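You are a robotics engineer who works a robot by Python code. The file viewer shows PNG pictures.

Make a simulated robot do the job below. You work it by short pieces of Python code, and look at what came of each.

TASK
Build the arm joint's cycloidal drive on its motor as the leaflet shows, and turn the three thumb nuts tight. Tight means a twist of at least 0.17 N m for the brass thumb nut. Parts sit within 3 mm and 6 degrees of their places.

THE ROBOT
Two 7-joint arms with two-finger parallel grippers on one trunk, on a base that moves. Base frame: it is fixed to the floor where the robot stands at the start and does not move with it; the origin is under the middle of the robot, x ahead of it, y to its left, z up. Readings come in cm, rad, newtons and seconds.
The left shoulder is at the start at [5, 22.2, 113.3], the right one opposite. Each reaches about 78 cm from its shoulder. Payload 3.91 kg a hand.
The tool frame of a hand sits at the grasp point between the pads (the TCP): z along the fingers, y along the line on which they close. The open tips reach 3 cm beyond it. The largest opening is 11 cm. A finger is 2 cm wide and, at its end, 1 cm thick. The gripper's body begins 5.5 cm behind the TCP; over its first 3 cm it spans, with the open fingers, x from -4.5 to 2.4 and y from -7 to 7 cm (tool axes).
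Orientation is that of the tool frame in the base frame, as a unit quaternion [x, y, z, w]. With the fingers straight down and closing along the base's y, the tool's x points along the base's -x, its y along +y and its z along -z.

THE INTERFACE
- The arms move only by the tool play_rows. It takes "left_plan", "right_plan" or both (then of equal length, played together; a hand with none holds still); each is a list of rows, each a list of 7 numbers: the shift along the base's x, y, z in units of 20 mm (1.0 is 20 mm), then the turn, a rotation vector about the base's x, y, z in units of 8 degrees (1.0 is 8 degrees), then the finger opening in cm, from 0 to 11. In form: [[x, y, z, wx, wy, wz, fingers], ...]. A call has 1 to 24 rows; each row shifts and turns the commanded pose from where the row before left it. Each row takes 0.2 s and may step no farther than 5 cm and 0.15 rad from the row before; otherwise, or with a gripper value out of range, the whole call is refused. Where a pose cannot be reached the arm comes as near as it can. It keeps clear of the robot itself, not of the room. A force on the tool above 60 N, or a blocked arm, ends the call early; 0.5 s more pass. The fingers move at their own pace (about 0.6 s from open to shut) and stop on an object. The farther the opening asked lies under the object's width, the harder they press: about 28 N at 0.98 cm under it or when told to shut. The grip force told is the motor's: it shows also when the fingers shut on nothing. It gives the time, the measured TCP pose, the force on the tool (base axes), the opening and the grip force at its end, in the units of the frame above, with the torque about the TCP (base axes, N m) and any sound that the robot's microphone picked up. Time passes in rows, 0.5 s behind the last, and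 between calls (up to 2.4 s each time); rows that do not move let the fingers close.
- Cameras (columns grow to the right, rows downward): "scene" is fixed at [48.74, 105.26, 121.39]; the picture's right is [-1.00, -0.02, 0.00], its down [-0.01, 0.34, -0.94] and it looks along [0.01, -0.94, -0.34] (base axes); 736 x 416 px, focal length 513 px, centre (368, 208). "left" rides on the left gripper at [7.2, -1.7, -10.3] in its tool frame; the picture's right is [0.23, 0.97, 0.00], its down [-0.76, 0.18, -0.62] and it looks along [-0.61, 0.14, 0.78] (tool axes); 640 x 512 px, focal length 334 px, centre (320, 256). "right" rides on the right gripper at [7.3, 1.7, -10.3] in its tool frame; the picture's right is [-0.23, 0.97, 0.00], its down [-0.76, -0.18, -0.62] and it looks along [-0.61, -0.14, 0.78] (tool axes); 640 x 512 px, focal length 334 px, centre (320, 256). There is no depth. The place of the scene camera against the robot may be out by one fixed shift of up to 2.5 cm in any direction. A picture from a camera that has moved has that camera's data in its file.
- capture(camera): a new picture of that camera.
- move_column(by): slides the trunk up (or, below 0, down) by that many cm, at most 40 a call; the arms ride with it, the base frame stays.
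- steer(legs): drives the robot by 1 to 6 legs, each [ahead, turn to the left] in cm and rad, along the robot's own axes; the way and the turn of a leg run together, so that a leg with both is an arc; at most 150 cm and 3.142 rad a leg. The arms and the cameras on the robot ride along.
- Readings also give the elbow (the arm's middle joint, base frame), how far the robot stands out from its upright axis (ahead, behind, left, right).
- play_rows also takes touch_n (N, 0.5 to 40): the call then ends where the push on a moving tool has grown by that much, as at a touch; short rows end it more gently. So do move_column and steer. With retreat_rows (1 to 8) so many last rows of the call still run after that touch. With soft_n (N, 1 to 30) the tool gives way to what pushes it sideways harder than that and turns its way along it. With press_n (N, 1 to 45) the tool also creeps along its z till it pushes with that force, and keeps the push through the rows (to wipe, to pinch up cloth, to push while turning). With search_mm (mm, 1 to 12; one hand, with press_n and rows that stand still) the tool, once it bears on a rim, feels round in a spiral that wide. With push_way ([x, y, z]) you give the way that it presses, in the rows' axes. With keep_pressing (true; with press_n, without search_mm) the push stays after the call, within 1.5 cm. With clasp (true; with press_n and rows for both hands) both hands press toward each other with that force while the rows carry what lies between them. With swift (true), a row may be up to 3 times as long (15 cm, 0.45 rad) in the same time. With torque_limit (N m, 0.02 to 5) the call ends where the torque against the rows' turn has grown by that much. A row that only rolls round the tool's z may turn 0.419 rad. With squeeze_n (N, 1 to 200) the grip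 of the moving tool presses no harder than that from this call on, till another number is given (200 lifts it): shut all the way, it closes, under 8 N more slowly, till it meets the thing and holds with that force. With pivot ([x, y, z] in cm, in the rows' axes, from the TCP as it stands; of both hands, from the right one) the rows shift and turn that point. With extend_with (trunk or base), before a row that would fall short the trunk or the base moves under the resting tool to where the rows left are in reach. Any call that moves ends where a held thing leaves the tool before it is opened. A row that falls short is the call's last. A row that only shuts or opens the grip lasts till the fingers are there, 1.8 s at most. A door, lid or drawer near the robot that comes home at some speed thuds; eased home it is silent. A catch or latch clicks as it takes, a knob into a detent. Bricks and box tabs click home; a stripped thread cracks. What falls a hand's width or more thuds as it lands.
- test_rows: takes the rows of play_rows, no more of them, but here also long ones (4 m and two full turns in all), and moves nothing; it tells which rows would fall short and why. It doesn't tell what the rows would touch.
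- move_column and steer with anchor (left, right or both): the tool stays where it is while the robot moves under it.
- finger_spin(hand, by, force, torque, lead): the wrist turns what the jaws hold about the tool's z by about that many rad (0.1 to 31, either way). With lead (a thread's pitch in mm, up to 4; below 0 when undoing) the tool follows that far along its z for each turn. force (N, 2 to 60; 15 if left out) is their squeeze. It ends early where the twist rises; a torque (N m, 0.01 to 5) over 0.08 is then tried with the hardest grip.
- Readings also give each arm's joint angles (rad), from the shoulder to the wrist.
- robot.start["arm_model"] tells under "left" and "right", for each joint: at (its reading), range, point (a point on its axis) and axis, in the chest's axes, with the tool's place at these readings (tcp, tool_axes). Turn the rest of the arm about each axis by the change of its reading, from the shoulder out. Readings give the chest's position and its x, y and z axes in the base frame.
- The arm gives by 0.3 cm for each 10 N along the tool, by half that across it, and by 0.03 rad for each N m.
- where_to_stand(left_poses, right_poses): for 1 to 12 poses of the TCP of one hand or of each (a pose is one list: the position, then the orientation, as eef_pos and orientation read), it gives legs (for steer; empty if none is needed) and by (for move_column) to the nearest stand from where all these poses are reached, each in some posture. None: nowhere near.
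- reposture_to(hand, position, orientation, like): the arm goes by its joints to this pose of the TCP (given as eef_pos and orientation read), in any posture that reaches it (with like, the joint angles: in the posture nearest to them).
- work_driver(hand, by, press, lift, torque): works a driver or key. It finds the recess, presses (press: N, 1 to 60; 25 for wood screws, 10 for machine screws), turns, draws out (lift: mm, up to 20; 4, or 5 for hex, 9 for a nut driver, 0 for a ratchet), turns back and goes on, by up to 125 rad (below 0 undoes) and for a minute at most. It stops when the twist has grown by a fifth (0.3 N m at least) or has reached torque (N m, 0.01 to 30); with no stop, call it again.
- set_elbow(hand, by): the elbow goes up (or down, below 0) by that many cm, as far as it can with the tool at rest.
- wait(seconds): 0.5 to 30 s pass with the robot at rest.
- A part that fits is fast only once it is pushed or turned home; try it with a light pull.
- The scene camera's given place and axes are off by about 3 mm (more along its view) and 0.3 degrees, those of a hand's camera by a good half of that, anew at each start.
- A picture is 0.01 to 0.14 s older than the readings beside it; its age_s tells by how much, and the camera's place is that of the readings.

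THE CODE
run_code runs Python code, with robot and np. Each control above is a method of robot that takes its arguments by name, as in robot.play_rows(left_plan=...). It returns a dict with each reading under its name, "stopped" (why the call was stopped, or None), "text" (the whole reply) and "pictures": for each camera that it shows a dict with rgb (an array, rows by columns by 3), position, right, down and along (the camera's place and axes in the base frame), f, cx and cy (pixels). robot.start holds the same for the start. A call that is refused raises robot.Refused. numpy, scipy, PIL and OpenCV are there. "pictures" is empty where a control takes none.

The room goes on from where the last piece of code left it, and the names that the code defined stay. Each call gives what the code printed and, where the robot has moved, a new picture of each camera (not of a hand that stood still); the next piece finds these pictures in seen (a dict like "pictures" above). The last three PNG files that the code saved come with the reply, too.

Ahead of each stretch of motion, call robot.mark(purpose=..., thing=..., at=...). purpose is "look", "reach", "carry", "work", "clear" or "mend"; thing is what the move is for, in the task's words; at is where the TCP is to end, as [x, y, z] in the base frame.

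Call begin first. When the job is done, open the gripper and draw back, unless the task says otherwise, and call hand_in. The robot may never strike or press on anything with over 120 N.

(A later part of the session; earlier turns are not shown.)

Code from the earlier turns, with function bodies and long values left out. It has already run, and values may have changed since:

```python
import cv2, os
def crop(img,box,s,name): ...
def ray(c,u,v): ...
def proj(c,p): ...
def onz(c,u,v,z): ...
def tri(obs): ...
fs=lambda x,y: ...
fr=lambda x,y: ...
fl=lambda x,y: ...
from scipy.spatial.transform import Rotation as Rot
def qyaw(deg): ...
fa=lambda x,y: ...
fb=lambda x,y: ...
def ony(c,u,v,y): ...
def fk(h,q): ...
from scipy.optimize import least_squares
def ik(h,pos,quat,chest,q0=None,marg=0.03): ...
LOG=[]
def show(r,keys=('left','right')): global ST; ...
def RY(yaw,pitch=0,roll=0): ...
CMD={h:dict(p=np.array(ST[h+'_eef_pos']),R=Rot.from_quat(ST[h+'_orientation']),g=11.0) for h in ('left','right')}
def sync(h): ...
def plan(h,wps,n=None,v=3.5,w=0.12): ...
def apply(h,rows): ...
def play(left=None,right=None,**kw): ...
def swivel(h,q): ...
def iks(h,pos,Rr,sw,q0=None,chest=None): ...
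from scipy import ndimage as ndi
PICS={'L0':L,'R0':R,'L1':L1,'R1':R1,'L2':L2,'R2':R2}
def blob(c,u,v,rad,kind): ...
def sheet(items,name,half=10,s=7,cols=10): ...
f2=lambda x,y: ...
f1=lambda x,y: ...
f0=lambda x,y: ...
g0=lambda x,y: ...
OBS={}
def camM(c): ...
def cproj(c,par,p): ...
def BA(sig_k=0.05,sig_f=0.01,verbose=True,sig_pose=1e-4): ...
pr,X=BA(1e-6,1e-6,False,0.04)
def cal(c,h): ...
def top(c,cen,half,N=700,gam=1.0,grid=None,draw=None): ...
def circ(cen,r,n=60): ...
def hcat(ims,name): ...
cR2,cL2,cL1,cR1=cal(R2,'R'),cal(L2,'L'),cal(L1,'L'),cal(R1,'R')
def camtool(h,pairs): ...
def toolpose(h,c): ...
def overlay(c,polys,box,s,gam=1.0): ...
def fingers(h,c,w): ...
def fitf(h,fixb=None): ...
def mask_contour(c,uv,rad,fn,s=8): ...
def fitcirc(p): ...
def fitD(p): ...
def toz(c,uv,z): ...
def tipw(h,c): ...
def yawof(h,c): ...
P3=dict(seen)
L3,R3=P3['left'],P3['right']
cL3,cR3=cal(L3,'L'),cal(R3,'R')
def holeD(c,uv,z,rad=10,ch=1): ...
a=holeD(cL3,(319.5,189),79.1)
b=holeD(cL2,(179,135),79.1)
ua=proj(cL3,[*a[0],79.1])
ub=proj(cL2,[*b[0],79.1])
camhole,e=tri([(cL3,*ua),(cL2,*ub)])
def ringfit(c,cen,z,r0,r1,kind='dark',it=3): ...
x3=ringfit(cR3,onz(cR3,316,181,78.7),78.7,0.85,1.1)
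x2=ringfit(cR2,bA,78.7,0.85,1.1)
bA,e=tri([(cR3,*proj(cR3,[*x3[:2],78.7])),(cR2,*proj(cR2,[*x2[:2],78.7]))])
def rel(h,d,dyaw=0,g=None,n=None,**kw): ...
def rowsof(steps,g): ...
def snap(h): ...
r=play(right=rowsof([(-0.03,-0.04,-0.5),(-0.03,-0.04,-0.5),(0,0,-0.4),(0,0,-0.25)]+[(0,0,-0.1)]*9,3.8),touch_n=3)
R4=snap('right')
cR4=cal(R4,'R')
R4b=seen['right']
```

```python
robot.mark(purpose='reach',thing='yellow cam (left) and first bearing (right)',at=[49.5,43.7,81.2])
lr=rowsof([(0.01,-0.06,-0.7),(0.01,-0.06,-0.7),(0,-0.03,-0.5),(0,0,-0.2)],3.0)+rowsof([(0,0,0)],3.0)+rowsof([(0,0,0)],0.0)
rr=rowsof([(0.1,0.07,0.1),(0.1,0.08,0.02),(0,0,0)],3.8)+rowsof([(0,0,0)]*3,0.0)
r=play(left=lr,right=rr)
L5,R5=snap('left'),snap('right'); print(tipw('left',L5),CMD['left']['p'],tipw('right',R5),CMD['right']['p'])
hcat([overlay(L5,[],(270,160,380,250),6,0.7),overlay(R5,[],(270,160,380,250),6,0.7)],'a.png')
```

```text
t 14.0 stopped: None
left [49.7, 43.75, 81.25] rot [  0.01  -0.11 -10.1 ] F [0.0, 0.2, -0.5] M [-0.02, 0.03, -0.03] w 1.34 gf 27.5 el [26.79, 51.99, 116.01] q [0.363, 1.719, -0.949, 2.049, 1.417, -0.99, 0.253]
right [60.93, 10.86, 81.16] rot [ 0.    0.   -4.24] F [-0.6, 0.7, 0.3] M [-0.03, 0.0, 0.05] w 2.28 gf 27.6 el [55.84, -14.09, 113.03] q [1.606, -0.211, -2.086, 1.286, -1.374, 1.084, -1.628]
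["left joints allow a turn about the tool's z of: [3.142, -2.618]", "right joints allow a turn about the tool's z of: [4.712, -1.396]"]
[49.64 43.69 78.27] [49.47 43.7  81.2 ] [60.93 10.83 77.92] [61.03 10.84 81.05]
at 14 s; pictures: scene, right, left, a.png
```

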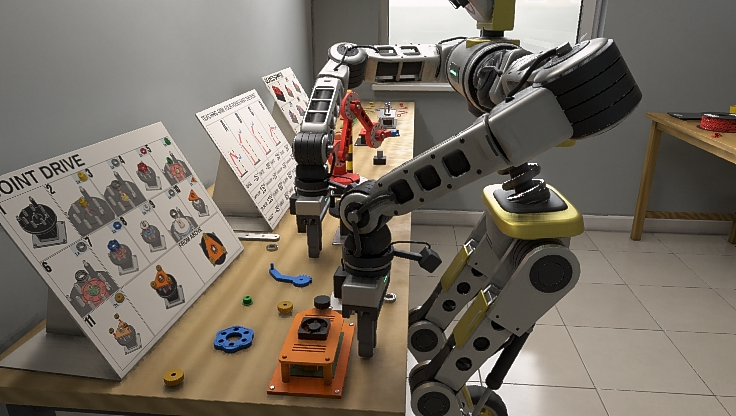

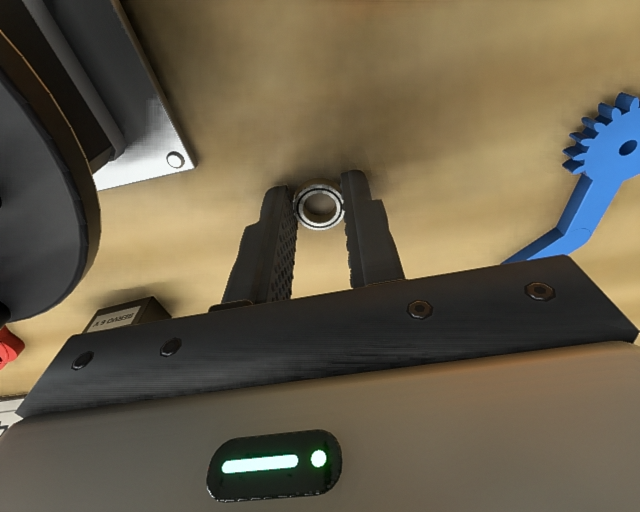

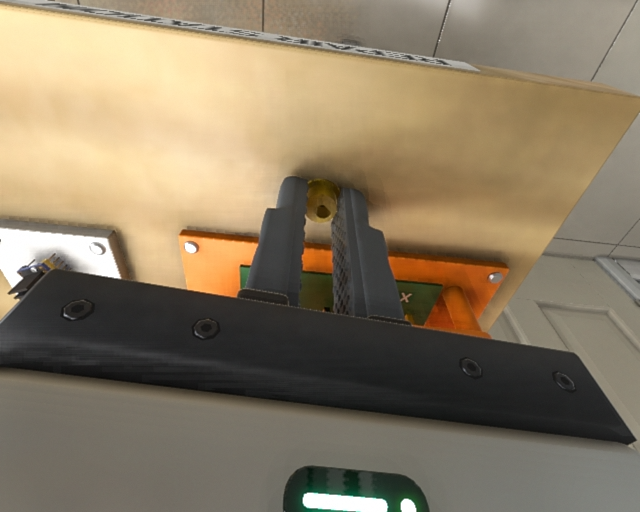

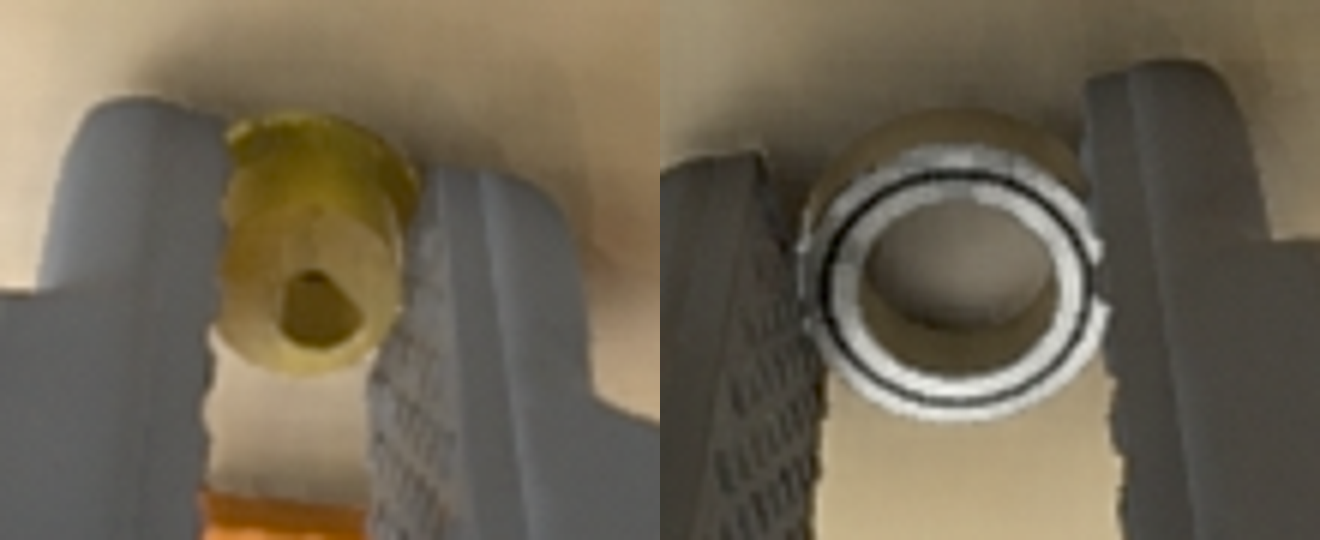

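```python
PICS['L5']=L5; cL5=cal(L5,'L')
def holeD2(c,uv,z,rad=9,ch=0,fr=0.5):
    g=c['rgb'][...,ch].astype(float); u,v=int(round(uv[0])),int(round(uv[1])); pt=g[v-rad:v+rad+1,u-rad:u+rad+1]
    lo=g[v-1:v+2,u-1:u+2].mean(); hi=np.percentile(pt,70); th=lo+fr*(hi-lo)
    cc=mask_contour(c,uv,rad+3,lambda im:im[...,ch]<th); return fitD(toz(c,cc,z))
a=holeD2(cL5,(322.5,211),78.9); print(a)
p,Rm=toolpose('left',L5); hole_t=Rm.T@(np.r_[a[0],78.9]-p); print('hole in tool',hole_t,'flat rel',a[2]-yawof('left',L5)[2])
yawP=-10+(170-133.0)
tgt=np.array([53.32,1.6,0])-RY(yawP).as_matrix()@hole_t-np.array([0.2,-0.05,0]); print(tgt)
robot.mark(purpose='carry',thing='yellow cam',at=[tgt[0],tgt[1],89])
lr=plan('left',[([49.5,43.3,85],RY(-10),0),([50.3,37,92],RY(-4),0),([tgt[0],10,94.5],RY(yawP-6),0),([tgt[0],tgt[1],93.0],RY(yawP),0)],n=17)
rr=plan('right',[([61,10.8,87],None,0),([60.3,8,94.5],None,0),([57,-18,96],None,0)],n=13)
print(robot.test_rows(left_plan=lr,right_plan=rr+[[0]*7]*4)['text'])
r=play(left=lr,right=rr)
```

```text
(array([49.68, 43.81]), np.float64(0.32502373979087457), np.float64(128.16945388216064), np.float64(0.20260962985696326), np.float64(0.01647120749367944))
hole in tool [-0.03  0.04  2.33] flat rel 138.31121783077302
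[53.11  1.6   2.33]
every row is in reach
t 17.9 stopped: None
left [53.4, 1.53, 93.19] rot [-0.11  0.03 26.96] F [0.2, -0.1, 0.3] M [0.01, 0.03, 0.01] w 1.34 gf 27.6 el [55.16, 29.82, 107.44] q [1.356, 0.33, -1.41, 2.065, 1.431, -1.744, 2.178]
right [56.98, -18.01, 95.91] rot [ 0.    0.   -4.24] F [-0.3, -0.2, -0.1] M [-0.01, 0.02, 0.01] w 2.28 gf 27.8 el [45.6, -43.32, 122.38] q [2.082, 0.848, -2.086, 2.189, -1.361, 1.292, -1.845]
["left joints allow a turn about the tool's z of: [5.061, -0.873]", "right joints allow a turn about the tool's z of: [4.887, -1.047]"]
at 18 s; pictures: scene, right, left
```

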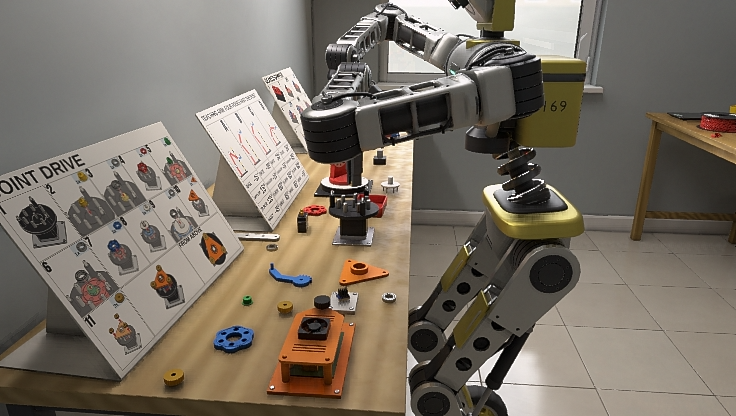

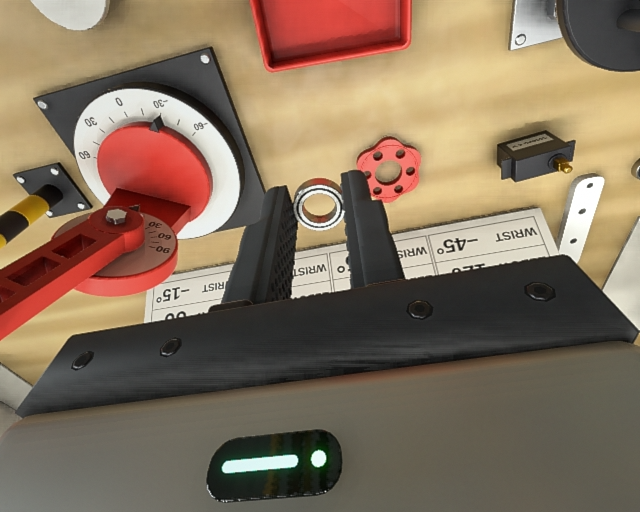

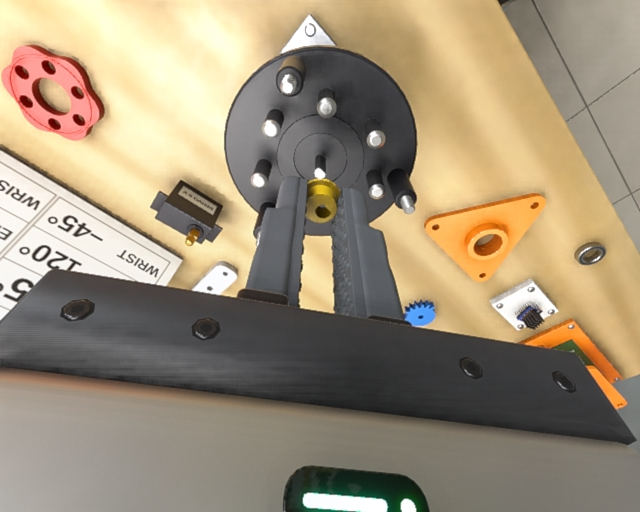

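```python
L6,R6=seen['left'],seen['right']; PICS.update(L6=L6,R6=R6); cL6=cal(L6,'L')
items=[]
for k in ['p0','p1','p2','p4','p5','p6','sh','covA','covB','covC']:
    uv=proj(cL6,X[k]); u,v=blob(L6,*uv,8 if k[0]!='c' else 6,'b' if k[0]!='c' else 'd'); OBS[(k,'L6')]=(u,v); items.append((k,L6,u,v)); print(k,np.round(np.array([u,v])-uv,2),onz(cL6,u,v,X[k][2]))
sheet(items,'a.png')
p,Rm=toolpose('left',L6); hw=p+Rm@hole_t
a=holeD2(cL6,(322.5,211),hw[2]); print('bore',a,hw)
cc=mask_contour(cL6,proj(cL6,X['sh']),10,lambda im:im[...,1]>170); print('shaft',fitD(toz(cL6,cc,86.7)))
hcat([top(cL6,hw,1.0,grid=.2,gam=.7),top(cL6,[53.35,1.6,86.7],1.0,grid=.2,gam=.8)],'b.png')
overlay(L6,[],(220,40,420,250),6,0.7).save('c.png')
```

```text
p0 [-3.7  -2.22] [50.22  2.34 86.75]
p1 [-1.2   1.38] [52.17  4.63 86.81]
p2 [ 4.25 -0.16] [54.81  4.64 86.73]
p4 [-1.79  1.24] [55.88 -0.68 86.69]
p5 [-2.15  0.95] [53.19 -1.75 86.72]
p6 [-4.23 -3.29] [50.63 -0.5  86.74]
sh [-1.43  1.02] [53.45  1.62 86.67]
covA [ 3.17 -0.01] [46.77 19.89 78.41]
covB [ 0.88 -0.03] [53.56 15.16 78.52]
covC [ 0.44 -0.47] [54.12 23.22 78.61]
bore (array([53.24,  1.65]), np.float64(0.3237777259346784), np.float64(184.68805547861683), np.float64(0.20461972235078693), np.float64(0.014934574695075501)) [53.21  1.66 90.79]
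shaft (array([53.55,  1.74]), np.float64(0.4044163203112747), np.float64(39.628263070317814), np.float64(0.1650801544367243), np.float64(0.07308841894711458))
at 18 s; pictures: a.png, b.png, c.png
```

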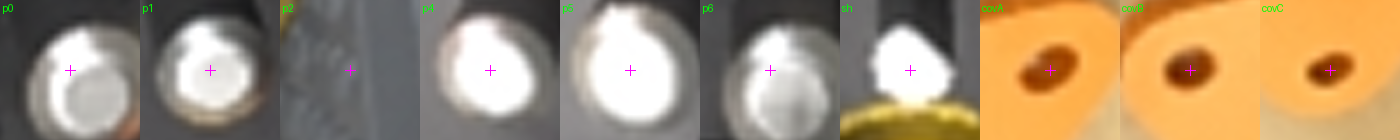

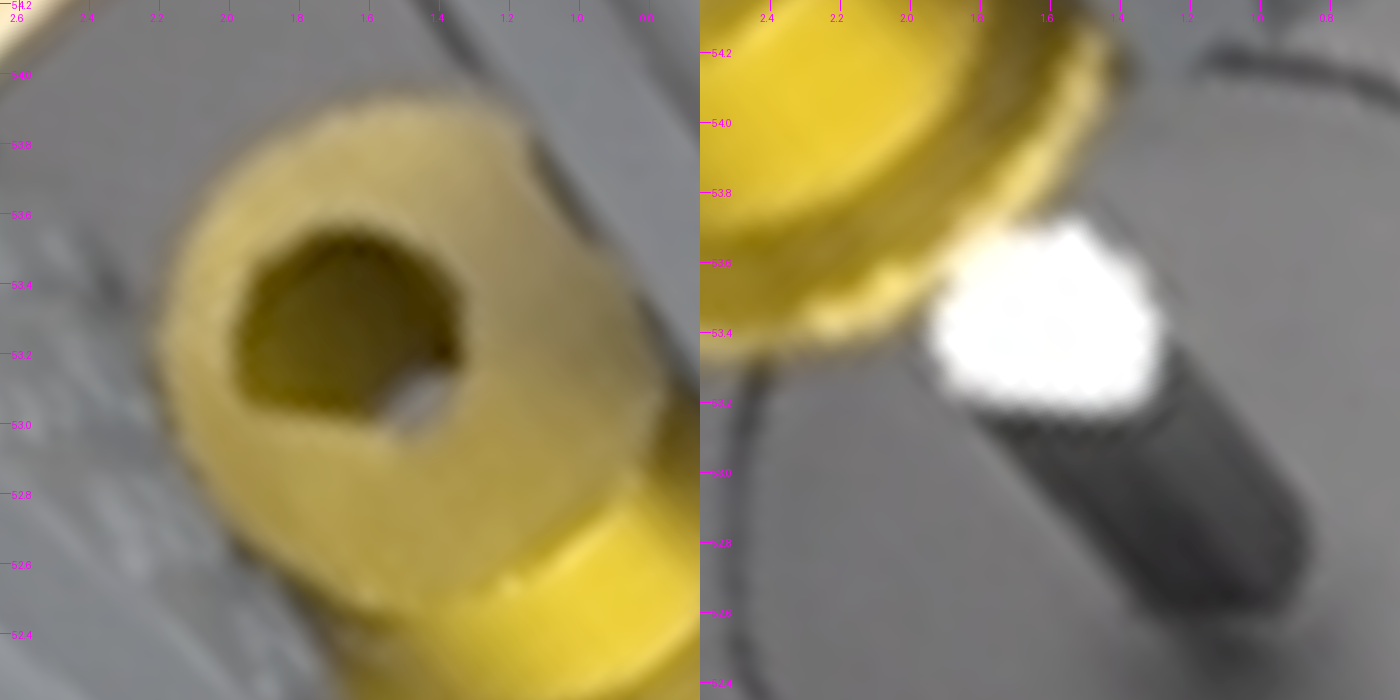

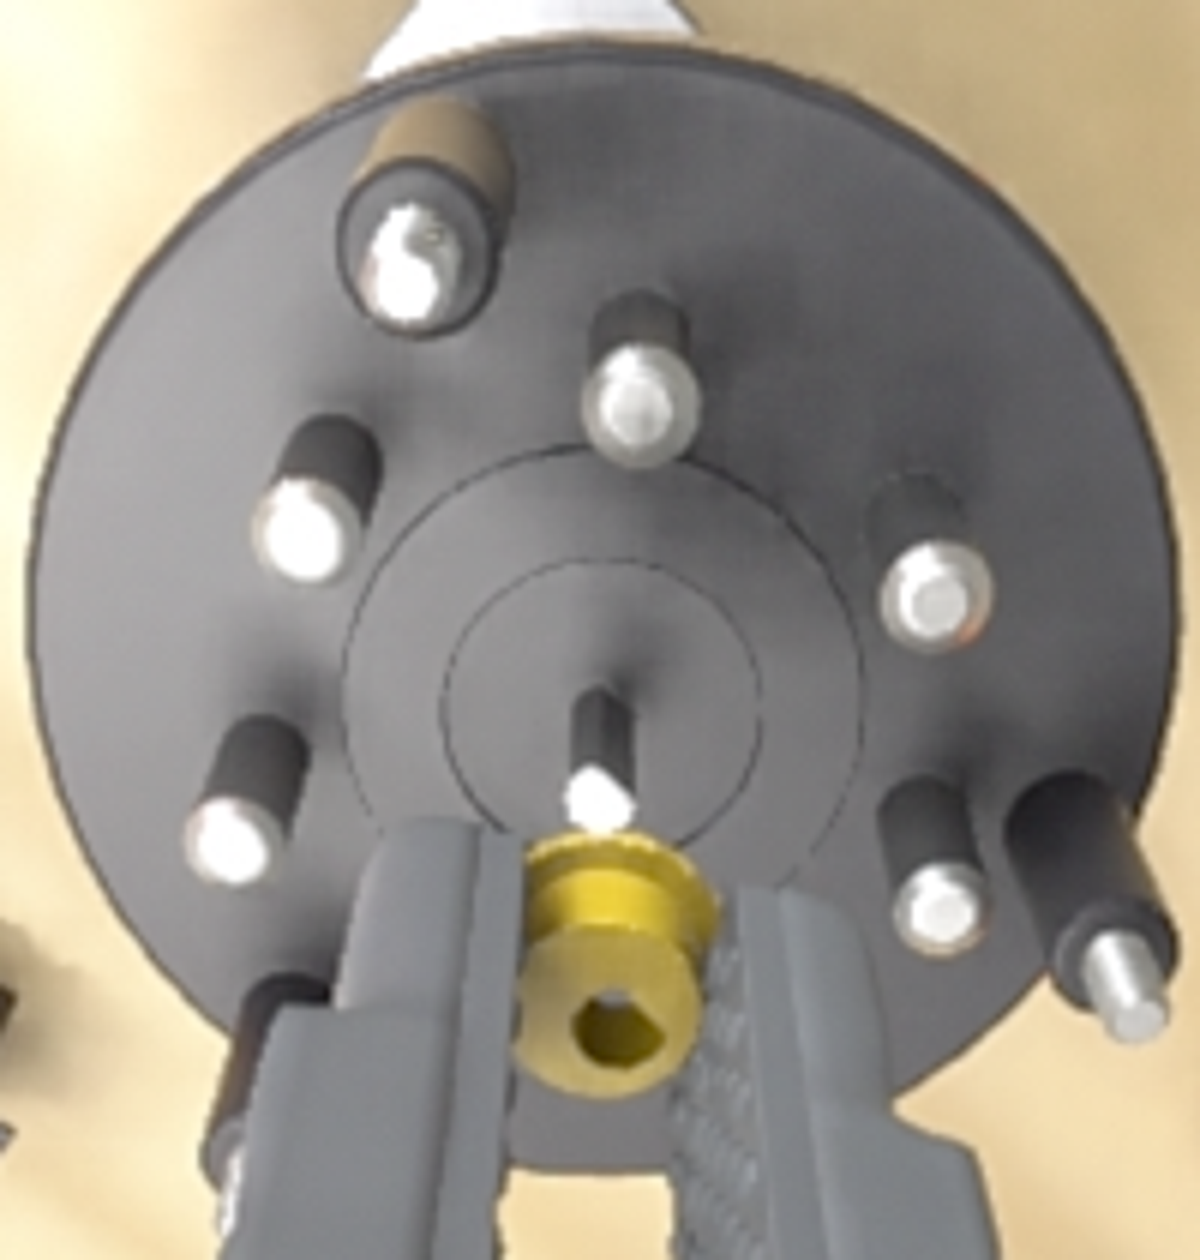

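```python
def ringfit2(c,cen,z,r,dr,kind='dark',ang=None,it=3,ch=None,ret=False,fixr=False):
    g=c['rgb'].astype(np.float32); g=g.mean(2) if ch is None else (g@np.array(ch,np.float32)); cen=np.array(cen[:2],float)
    t=np.radians(np.arange(0,360,2.5) if ang is None else np.concatenate([np.arange(a,b,2.5) for a,b in ang])); n=len(t)
    for k in range(it):
        rr=np.linspace(r-dr,r+dr,81)
        Pw=np.stack([cen[0]+np.outer(np.cos(t),rr),cen[1]+np.outer(np.sin(t),rr),np.full((n,81),z)],-1)
        uv=proj(c,Pw).astype(np.float32); w=cv2.remap(g,uv[...,0],uv[...,1],cv2.INTER_CUBIC); w=ndi.gaussian_filter1d(w,2,axis=1)
        w={'dark':-w,'up':np.gradient(w,axis=1),'down':-np.gradient(w,axis=1),'edge':abs(np.gradient(w,axis=1))}[kind]
        i=w.argmax(1); inimg=(uv[...,0].min(1)>1)&(uv[...,1].min(1)>1)&(uv[...,0].max(1)<638); ok=(i>2)&(i<78)&inimg; pts=Pw[np.arange(n),i][ok]
        f=lambda x:np.hypot(pts[:,0]-x[0],pts[:,1]-x[1])-(r if fixr else x[2])
        s=least_squares(f,[*cen,r],loss='cauchy',f_scale=0.02); cen=s.x[:2]; r=s.x[2]
    res=np.r_[s.x,(abs(s.fun)<0.03).sum()]
    return (res,pts) if ret else res
np.set_printoptions(precision=3)
for nm,c in (('R1',cR1),('R2',cR2),('L6',cL6)):
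    for z in (84.7,84.9):
        print(nm,z,ringfit2(c,[53.35,1.6],z,1.2,0.2),ringfit2(c,[53.35,1.6],z,1.95,0.2),ringfit2(c,[53.35,1.6],z,5.3,0.35,'up',ch=[1,0,0]))
hcat([top(cR2,[53.35,1.6,84.8],5.8,grid=1,draw=[circ([53.35,1.6],r) for r in (1.2,1.95,5.3)]),top(cL6,[53.35,1.6,84.8],5.8,grid=1,draw=[circ([53.35,1.6],r) for r in (1.2,1.95,5.3)])],'a.png')
```

```text
R1 84.7 [53.313  1.63   1.195 39.   ] [53.084  1.368  1.948 13.   ] [53.268  1.668  5.476 99.   ]
R1 84.9 [53.291  1.639  1.19  35.   ] [53.223  1.353  2.074 16.   ] [53.245  1.675  5.449 99.   ]
R2 84.7 [ 53.337   1.604   1.521 142.   ] [53.224  1.605  1.94  17.   ] [53.295  1.631  5.456 92.   ]
R2 84.9 [ 53.301   1.631   1.506 142.   ] [52.95   1.569  1.859 23.   ] [53.26   1.658  5.4   91.   ]
L6 84.7 [ 53.434   1.668   1.534 124.   ] [53.029  1.849  2.081 35.   ] [ 53.359   1.608   5.497 106.   ]
L6 84.9 [ 53.371   1.615   1.518 125.   ] [53.139  1.773  2.16  16.   ] [ 53.297   1.557   5.439 107.   ]
at 18 s; pictures: a.png
```

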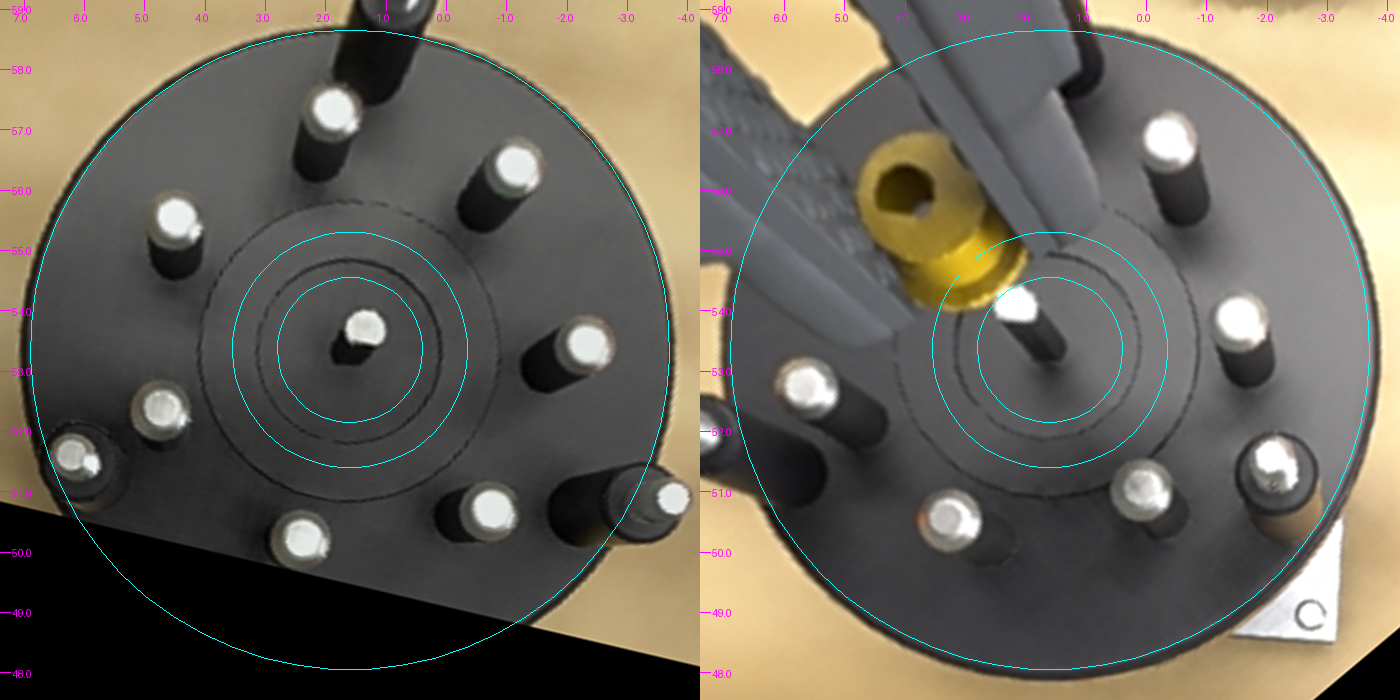

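```python
print(ringfit2(cR2,[53.3,1.6],84.9,2.5,0.15),ringfit2(cL6,[53.3,1.6],85.05,2.5,0.15))
r=play(left=rowsof([(0.03,-0.04,-0.8),(0.03,-0.04,-0.9),(0.01,-0.02,-0.6),(0,0,-0.3),(0,0,-0.1)],0))
L7=snap('left'); cL7=cal(L7,'L'); PICS['L7']=L7
p,Rm=toolpose('left',L7); hole_t=toolpose('left',L6)[1].T@(np.array([53.267,1.672,90.73])-toolpose('left',L6)[0]); print('bore',p+Rm@hole_t,yawof('left',L7),CMD['left']['p'])
for z in (84.9,85.05,85.2): print(z,ringfit2(cL7,[53.33,1.58],z,2.5,0.2),ringfit2(cL7,[53.33,1.58],z,1.5,0.2))
overlay(L7,[circ3 for circ3 in [np.c_[circ([53.33,1.58],r),np.full(60,85.05)] for r in (1.5,2.5)]],(220,80,420,270),6,0.7).save('a.png')
```

```text
[ 53.307   1.63    2.475 137.   ] [53.337  1.583  2.48  95.   ]
t 19.0 stopped: None
left [53.26, 1.36, 90.44] rot [-0.111  0.027 26.96 ] F [-0.4, -0.1, -0.5] M [-0.03, -0.01, 0.02] w 1.34 gf 28.5 el [54.87, 30.11, 106.48] q [1.328, 0.333, -1.473, 2.053, 1.374, -1.689, 2.166]
["left joints allow a turn about the tool's z of: [5.061, -0.873]"]
bore [53.446  1.54  88.125] [-0.141  0.005 27.066] [53.181  1.497 90.3  ]
84.9 [53.581  1.631  2.499 74.   ] [53.584  1.648  1.523 62.   ]
85.05 [53.526  1.584  2.475 74.   ] [53.53  1.6   1.51 62.  ]
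85.2 [53.47   1.536  2.451 74.   ] [53.476  1.552  1.496 62.   ]
at 19 s; pictures: scene, left, a.png
```

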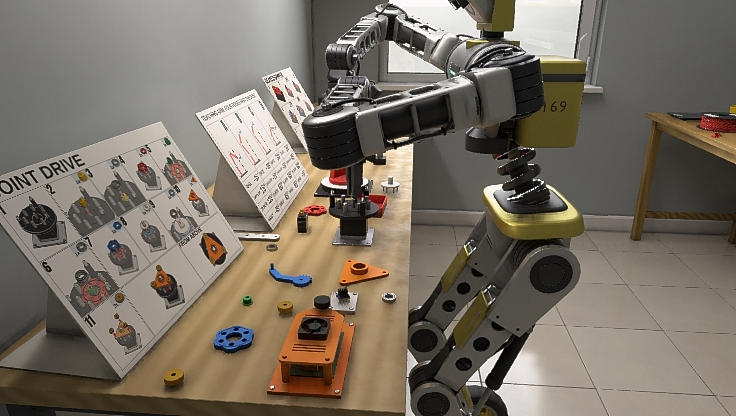

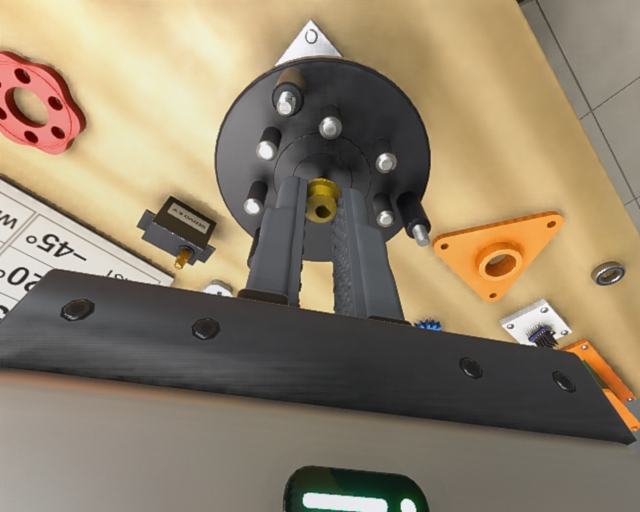

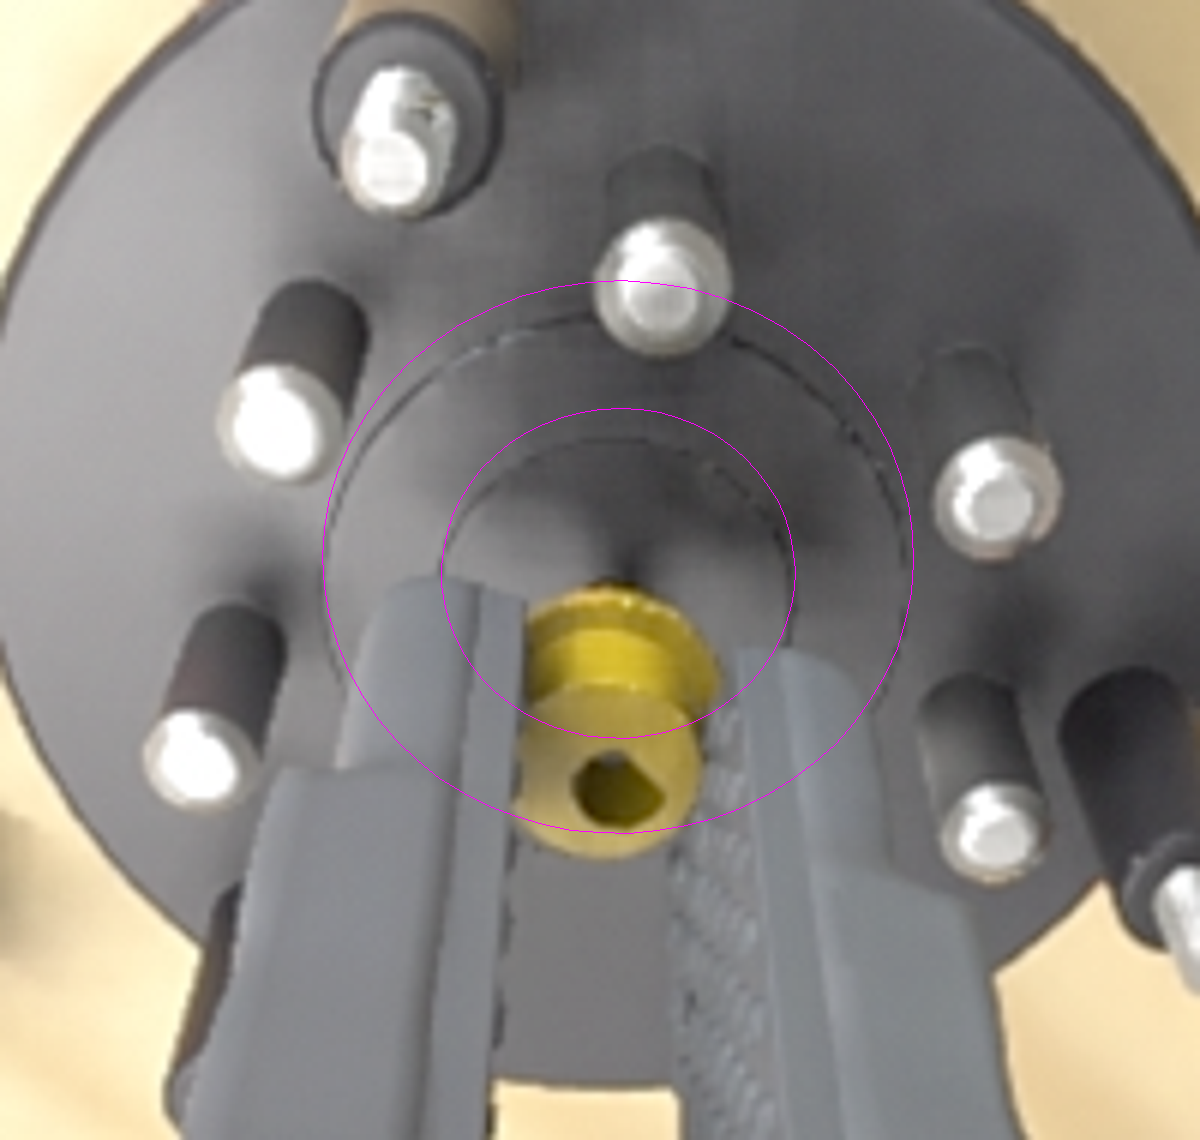

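```python
robot.mark(purpose='carry',thing='yellow cam',at=[53.3,1.5,88.2])
r=play(left=rowsof([(0.06,0.035,-0.15)],0))
r=play(left=rowsof([(0,0,0)]*3,0),press_n=10,search_mm=3)
L8=snap('left'); cL8=cal(L8,'L'); p,Rm=toolpose('left',L8); print('bore',p+Rm@hole_t)
overlay(L8,[],(240,120,400,260),7,0.7).save('a.png')
```

```text
t 19.6 stopped: None
left [53.42, 1.53, 90.42] rot [-0.111  0.027 26.96 ] F [0.1, 0.1, -0.6] M [0.04, 0.0, -0.04] w 1.34 gf 27.6 el [55.0, 30.09, 106.76] q [1.326, 0.34, -1.475, 2.051, 1.37, -1.686, 2.159]
["left joints allow a turn about the tool's z of: [5.061, -0.873]"]
t 26.6 stopped: stopped in row 3 (left hand): it sank and bears again, or is held from two sides; the commanded pose is now the measured one
left [53.48, 1.55, 88.17] rot [ 0.81  -0.55  27.179] F [-0.8, 2.9, 0.4] M [0.05, -0.01, 0.0] w 1.34 gf 28.1 el [54.65, 29.73, 105.15] q [1.29, 0.325, -1.513, 2.026, 1.314, -1.676, 2.157]
["left joints allow a turn about the tool's z of: [5.061, -0.873]", 'the left tool went since the first touch: [0.0, -0.11, 0.0]', 'stopped in row 3 (left hand): it sank and bears again, or is held from two sides; the commanded pose is now the measured one']
bore [53.504  1.458 85.876]
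at 27 s; pictures: scene, left, a.png
```

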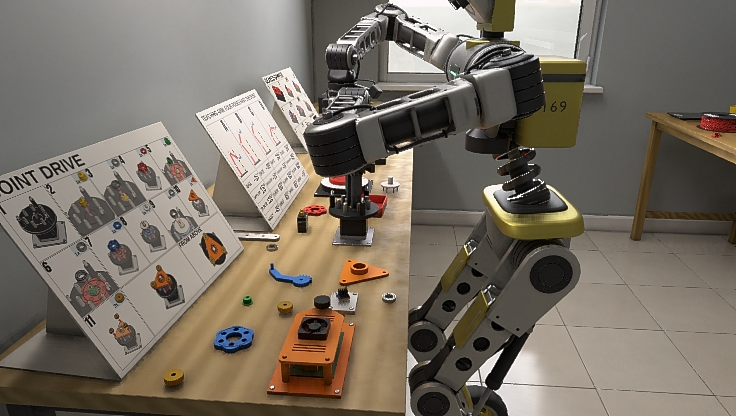

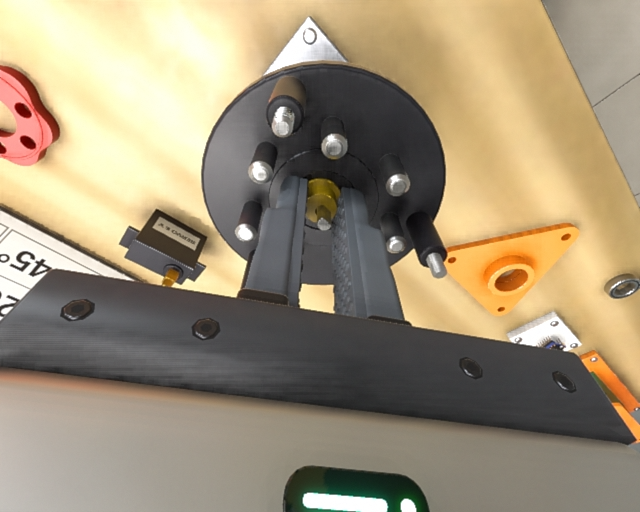

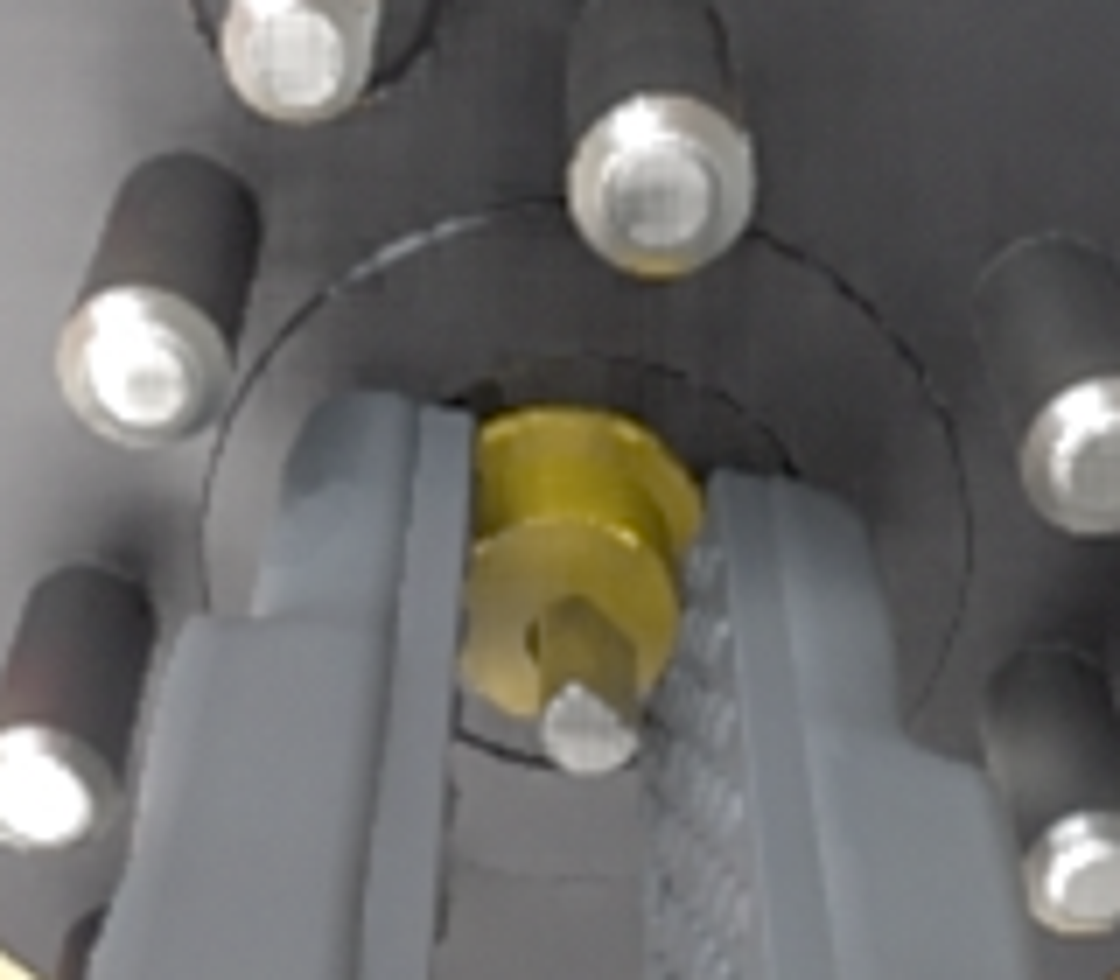

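```python
cR6=cal(R6,'R'); p,Rm=toolpose('right',R6); zt=tipw('right',R6)[2]+0.53
b=ringfit2(cR6,tipw('right',R6),zt,0.985,0.2); b=ringfit2(cR6,b,zt,0.985,0.12); print(b); bear_t=Rm.T@(np.r_[b[:2],zt]-p); print(bear_t)
tg=np.array([53.30,1.40,0])-CMD['right']['R'].as_matrix()@bear_t
robot.mark(purpose='clear',thing='yellow cam',at=[53.4,1.5,93])
r=play(left=rowsof([(0,0,0)],2.3))
robot.mark(purpose='carry',thing='first bearing (the left hand reaches for the green cam)',at=[tg[0],tg[1],90.5])
c=CMD['left']['p']
lr=plan('left',[(c+[0,0,4],RY(27),2.3),(c+[1.5,4.5,6.2],RY(24),2.5),([66.5,25,91],RY(4),3.0),([69.8,30.3,83.6],RY(0),3.0)],n=16)
rr=rowsof([(0,0,0)]*5,0)+plan('right',[([tg[0]+.5,tg[1]-3.5,94.3],RY(-4),0),([tg[0],tg[1],92.5],RY(-4),0),([tg[0],tg[1],90.5],RY(-4),0)],n=11)
print(robot.test_rows(left_plan=lr,right_plan=rr)['text'])
r=play(left=lr,right=rr)
```

```text
[ 56.879 -18.061   0.961  61.   ]
[0.03  0.012 2.593]
t 27.2 stopped: None
left [53.47, 1.29, 88.16] rot [ 0.587 -0.496 27.292] F [0.4, 0.1, -0.1] M [0.04, 0.03, 0.01] w 2.25 gf 0.0 el [54.65, 29.73, 105.15] q [1.286, 0.325, -1.511, 2.026, 1.314, -1.672, 2.155]
["left joints allow a turn about the tool's z of: [5.061, -0.873]"]
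every row is in reach
t 30.9 stopped: None
left [69.96, 30.17, 83.75] rot [-0.344  0.     0.115] F [-0.7, 1.1, -0.8] M [0.01, -0.02, 0.02] w 2.94 gf 0.0 el [45.36, 44.92, 106.48] q [1.208, 0.925, -1.396, 1.536, 1.361, -1.443, 0.606]
right [53.23, 1.35, 90.51] rot [-0.004  0.115 -4.242] F [0.6, -0.2, 0.8] M [-0.03, 0.01, 0.03] w 2.28 gf 28.3 el [55.54, -24.52, 121.85] q [1.892, 0.138, -1.99, 1.972, -1.398, 1.117, -1.342]
["left joints allow a turn about the tool's z of: [3.491, -2.443]", "right joints allow a turn about the tool's z of: [5.061, -1.571]"]
at 31 s; pictures: scene, right, left
```

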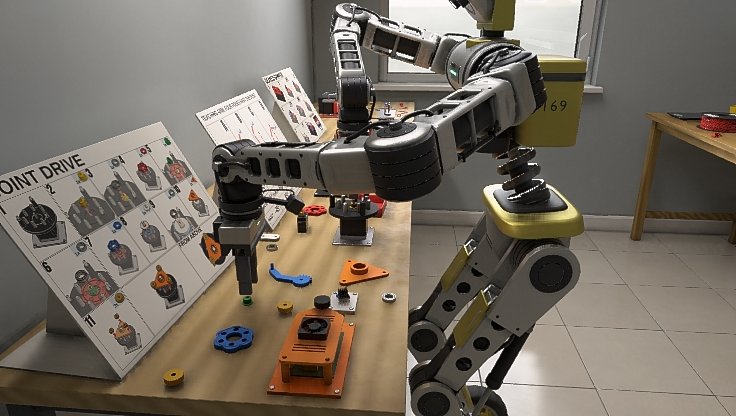

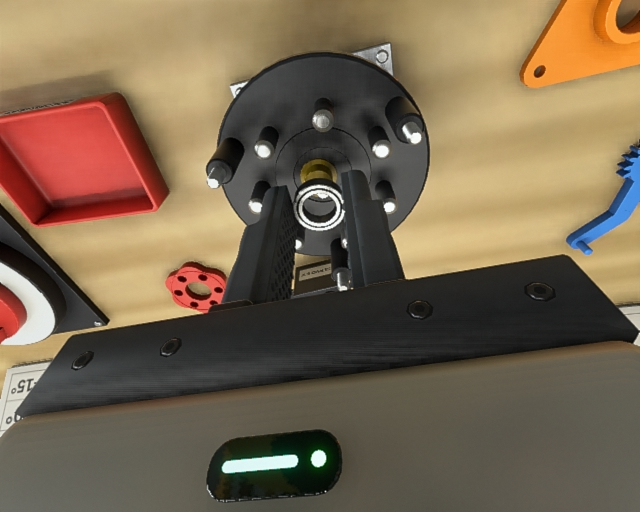

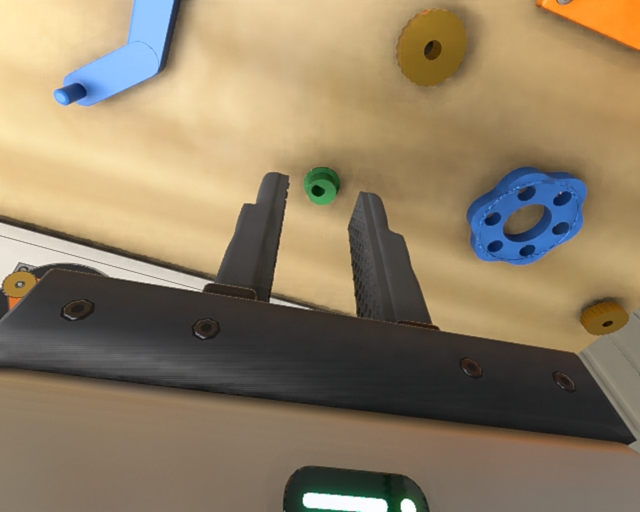

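```python
L9,R9=seen['left'],seen['right']; cL9,cR9=cal(L9,'L'),cal(R9,'R')
def motor(c,z0,cen=(53.33,1.6),v=True):
    """plate height and axis in this picture from the 2.475 ring"""
    z=z0; cen=np.array(cen)
    cands=[ringfit2(c,cen+d,z,2.475,0.2) for d in [(0,0),(.15,0),(-.15,0),(0,.15),(0,-.15)]]; x=max(cands,key=lambda a:a[3]-200*abs(a[2]-2.475))
    H=c['position'][2]-z; z2=c['position'][2]-H*2.475/x[2]; cen2=c['position'][:2]+(x[:2]-c['position'][:2])*2.475/x[2]
    if v: print('ring',x,'->',cen2,round(z2,3))
    return np.r_[x[:2],z],np.r_[cen2,z2]
m,m2=motor(cR9,84.9)
tp=tipw('right',R9); print('tip',tp,CMD['right']['p'])
for dz in (0.4,0.53,0.65):
    b=ringfit2(cR9,tp,tp[2]+dz,0.975,0.2); b=ringfit2(cR9,b,tp[2]+dz,0.975,0.1); print(dz,b)
fl_=ringfit2(cR9,[m[0]-.03,m[1]-.2],85.0,0.9,0.2,'down',ang=[(110,230)],ch=[1,0,-1]); print('flange',fl_)
overlay(cR9,[np.c_[circ(m,2.475),np.full(60,84.9)],np.c_[circ([m[0]-.035,m[1]-.197],.9),np.full(60,85.05)]],(250,110,390,250),8,0.5).save('a.png')
gh=onz(cL9,318,190.5,78.85); a=holeD2(cL9,(318,190.5),78.85,ch=1); print('green bore',a,tipw('left',L9),CMD['left']['p'])
gc=ringfit2(cL9,[gh[0],gh[1]+.2],78.85,0.72,0.15,'edge',ch=[-1,1,0],ang=[(-80,80)]); print(gc)
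hcat([top(cL9,gh,1.4,grid=.2,gam=.7,draw=[circ(gc,gc[2])]),top(cL9,onz(cL9,432.5,49,78.9),1.8,grid=.2,gam=.7)],'b.png')
```

```text
ring [53.296  1.608  2.452 80.   ] -> [53.363  1.588] 84.75
tip [53.257  1.37  87.234] [53.334  1.391 90.5  ]
0.4 [53.235  1.323  0.988 60.   ]
0.53 [53.164  1.347  0.978 61.   ]
0.65 [53.1    1.369  0.97  61.   ]
flange [53.222  1.385  0.948 45.   ]
green bore (array([70.148, 29.934]), np.float64(0.32324593233673865), np.float64(161.62700154812345), np.float64(0.21967670119362478), np.float64(0.005277607229262038)) [69.797 29.984 80.703] [69.8 30.3 83.6]
[70.171 30.125  0.738 56.   ]
at 31 s; pictures: a.png, b.png
```

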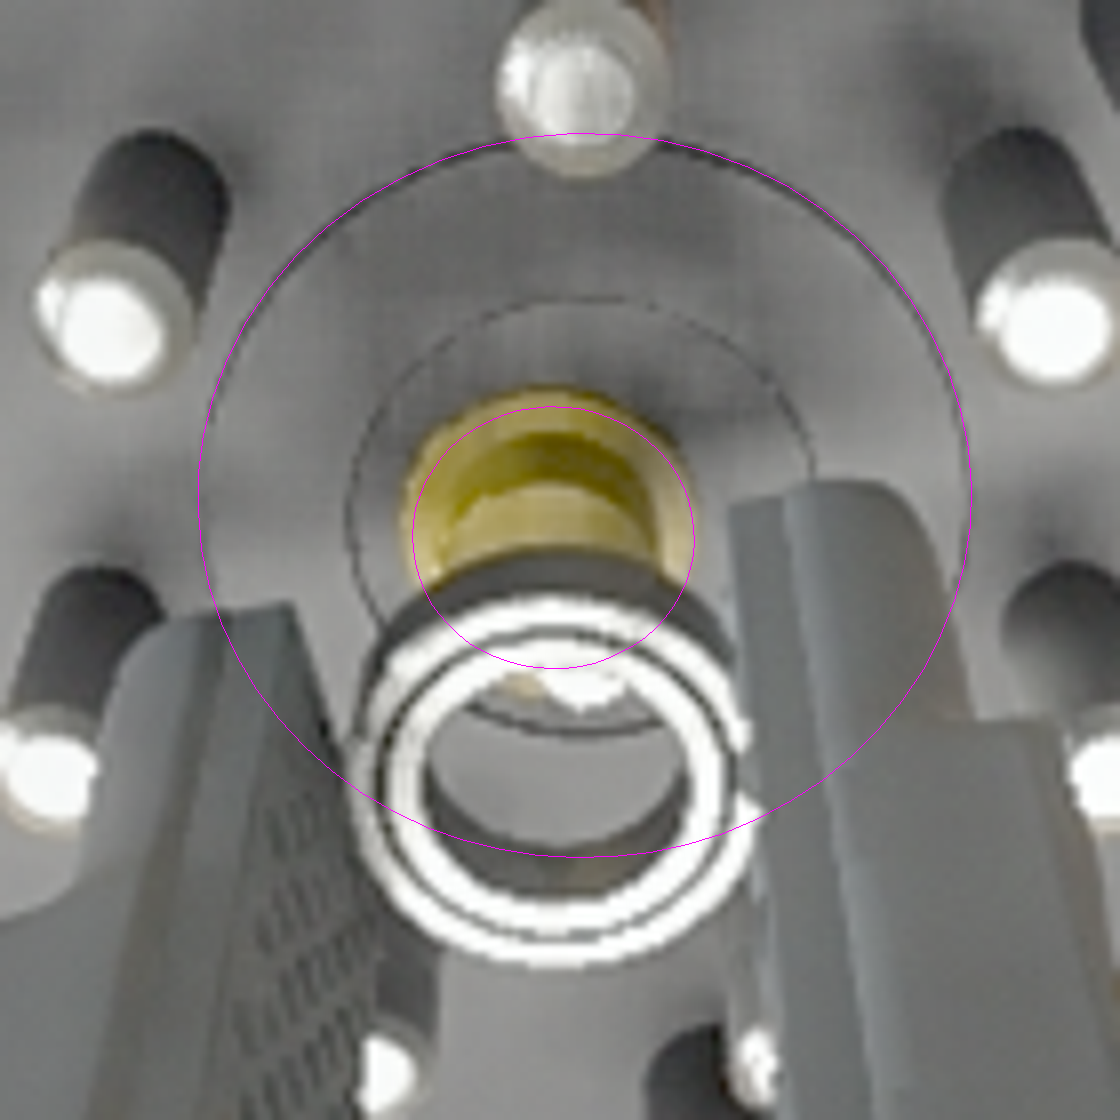

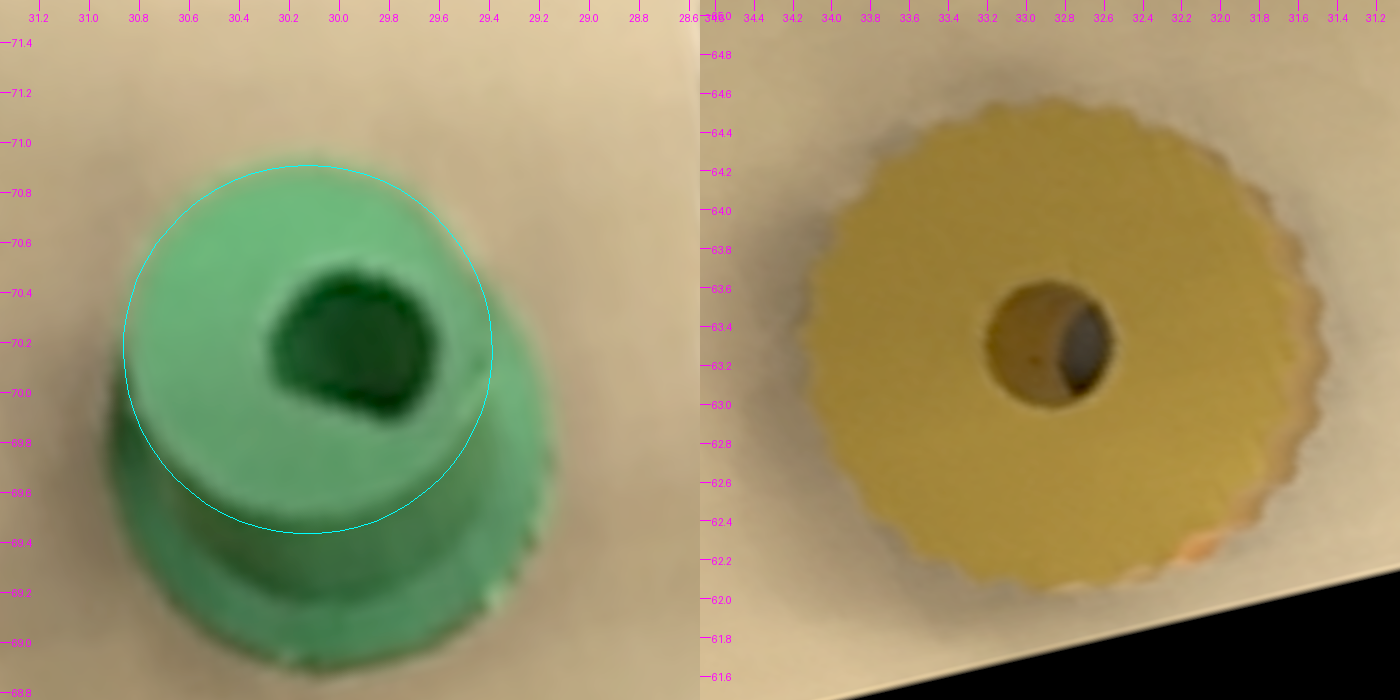

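```python
robot.mark(purpose='carry',thing='first bearing (the left hand grips the green cam)',at=[53.35,1.45,88.4])
lr=rowsof([(0.17,0.07,-0.7),(0.15,0.05,-0.8),(0.03,0.02,-0.6),(0,0,-0.3)],3.0)
rr=rowsof([(0.03,0.05,-0.3),(0.02,0.03,-0.35),(0,0,-0.3),(0,0,-0.2)],0)
r=play(left=lr,right=rr)
r=play(right=rowsof([(0,0,-0.12)]*12,0),touch_n=6)
R10=snap('right'); L10=snap('left'); cR10,cL10=cal(R10,'R'),cal(L10,'L')
m,m2=motor(cR10,84.85); tp=tipw('right',R10); print('tip',tp, 'left tip',tipw('left',L10),holeD2(cL10,proj(cL10,[70.15,29.93,78.85]),78.85,ch=1))
hcat([overlay(R10,[],(260,150,380,260),6,0.6),overlay(L10,[],(260,150,380,260),6,0.6)],'a.png')
```

```text
t 32.1 stopped: None
left [70.24, 30.22, 81.18] rot [-0.344 -0.114  0.23 ] F [0.0, -0.2, -0.7] M [0.0, 0.02, 0.0] w 2.94 gf 0.1 el [45.53, 44.17, 105.78] q [1.168, 0.899, -1.405, 1.485, 1.337, -1.395, 0.588]
right [53.42, 1.57, 89.41] rot [-0.004  0.115 -4.242] F [-0.7, 0.2, 0.0] M [0.01, 0.02, -0.01] w 2.28 gf 27.9 el [55.62, -24.03, 121.2] q [1.869, 0.127, -2.009, 1.96, -1.424, 1.1, -1.337]
["left joints allow a turn about the tool's z of: [3.491, -2.443]", "right joints allow a turn about the tool's z of: [4.887, -1.571]"]
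t 34.0 stopped: stopped in row 7 (right hand): the force on the tool changed by as much as was asked; the commanded pose now lies on the row's line, as far along as the tool got
right [53.47, 1.52, 88.95] rot [ 0.     0.    -4.242] F [0.4, -0.8, 0.2] M [0.02, 0.04, -0.04] w 2.28 gf 27.9 el [55.74, -24.28, 121.05] q [1.861, 0.124, -2.016, 1.958, -1.435, 1.096, -1.333]
["right joints allow a turn about the tool's z of: [4.887, -1.571]", "stopped in row 7 (right hand): the force on the tool changed by as much as was asked; the commanded pose now lies on the row's line, as far along as the tool got"]
ring [53.269  1.724  2.474 72.   ] -> [53.272  1.723] 84.844
tip [53.33   1.58  85.723] left tip [70.209 30.089 78.451] (array([70.215, 30.12 ]), np.float64(0.6783588428872199), np.float64(83.34496006279345), np.float64(0.07187013274731816), np.float64(0.13357138236717958))
at 34 s; pictures: scene, right, left, a.png
```

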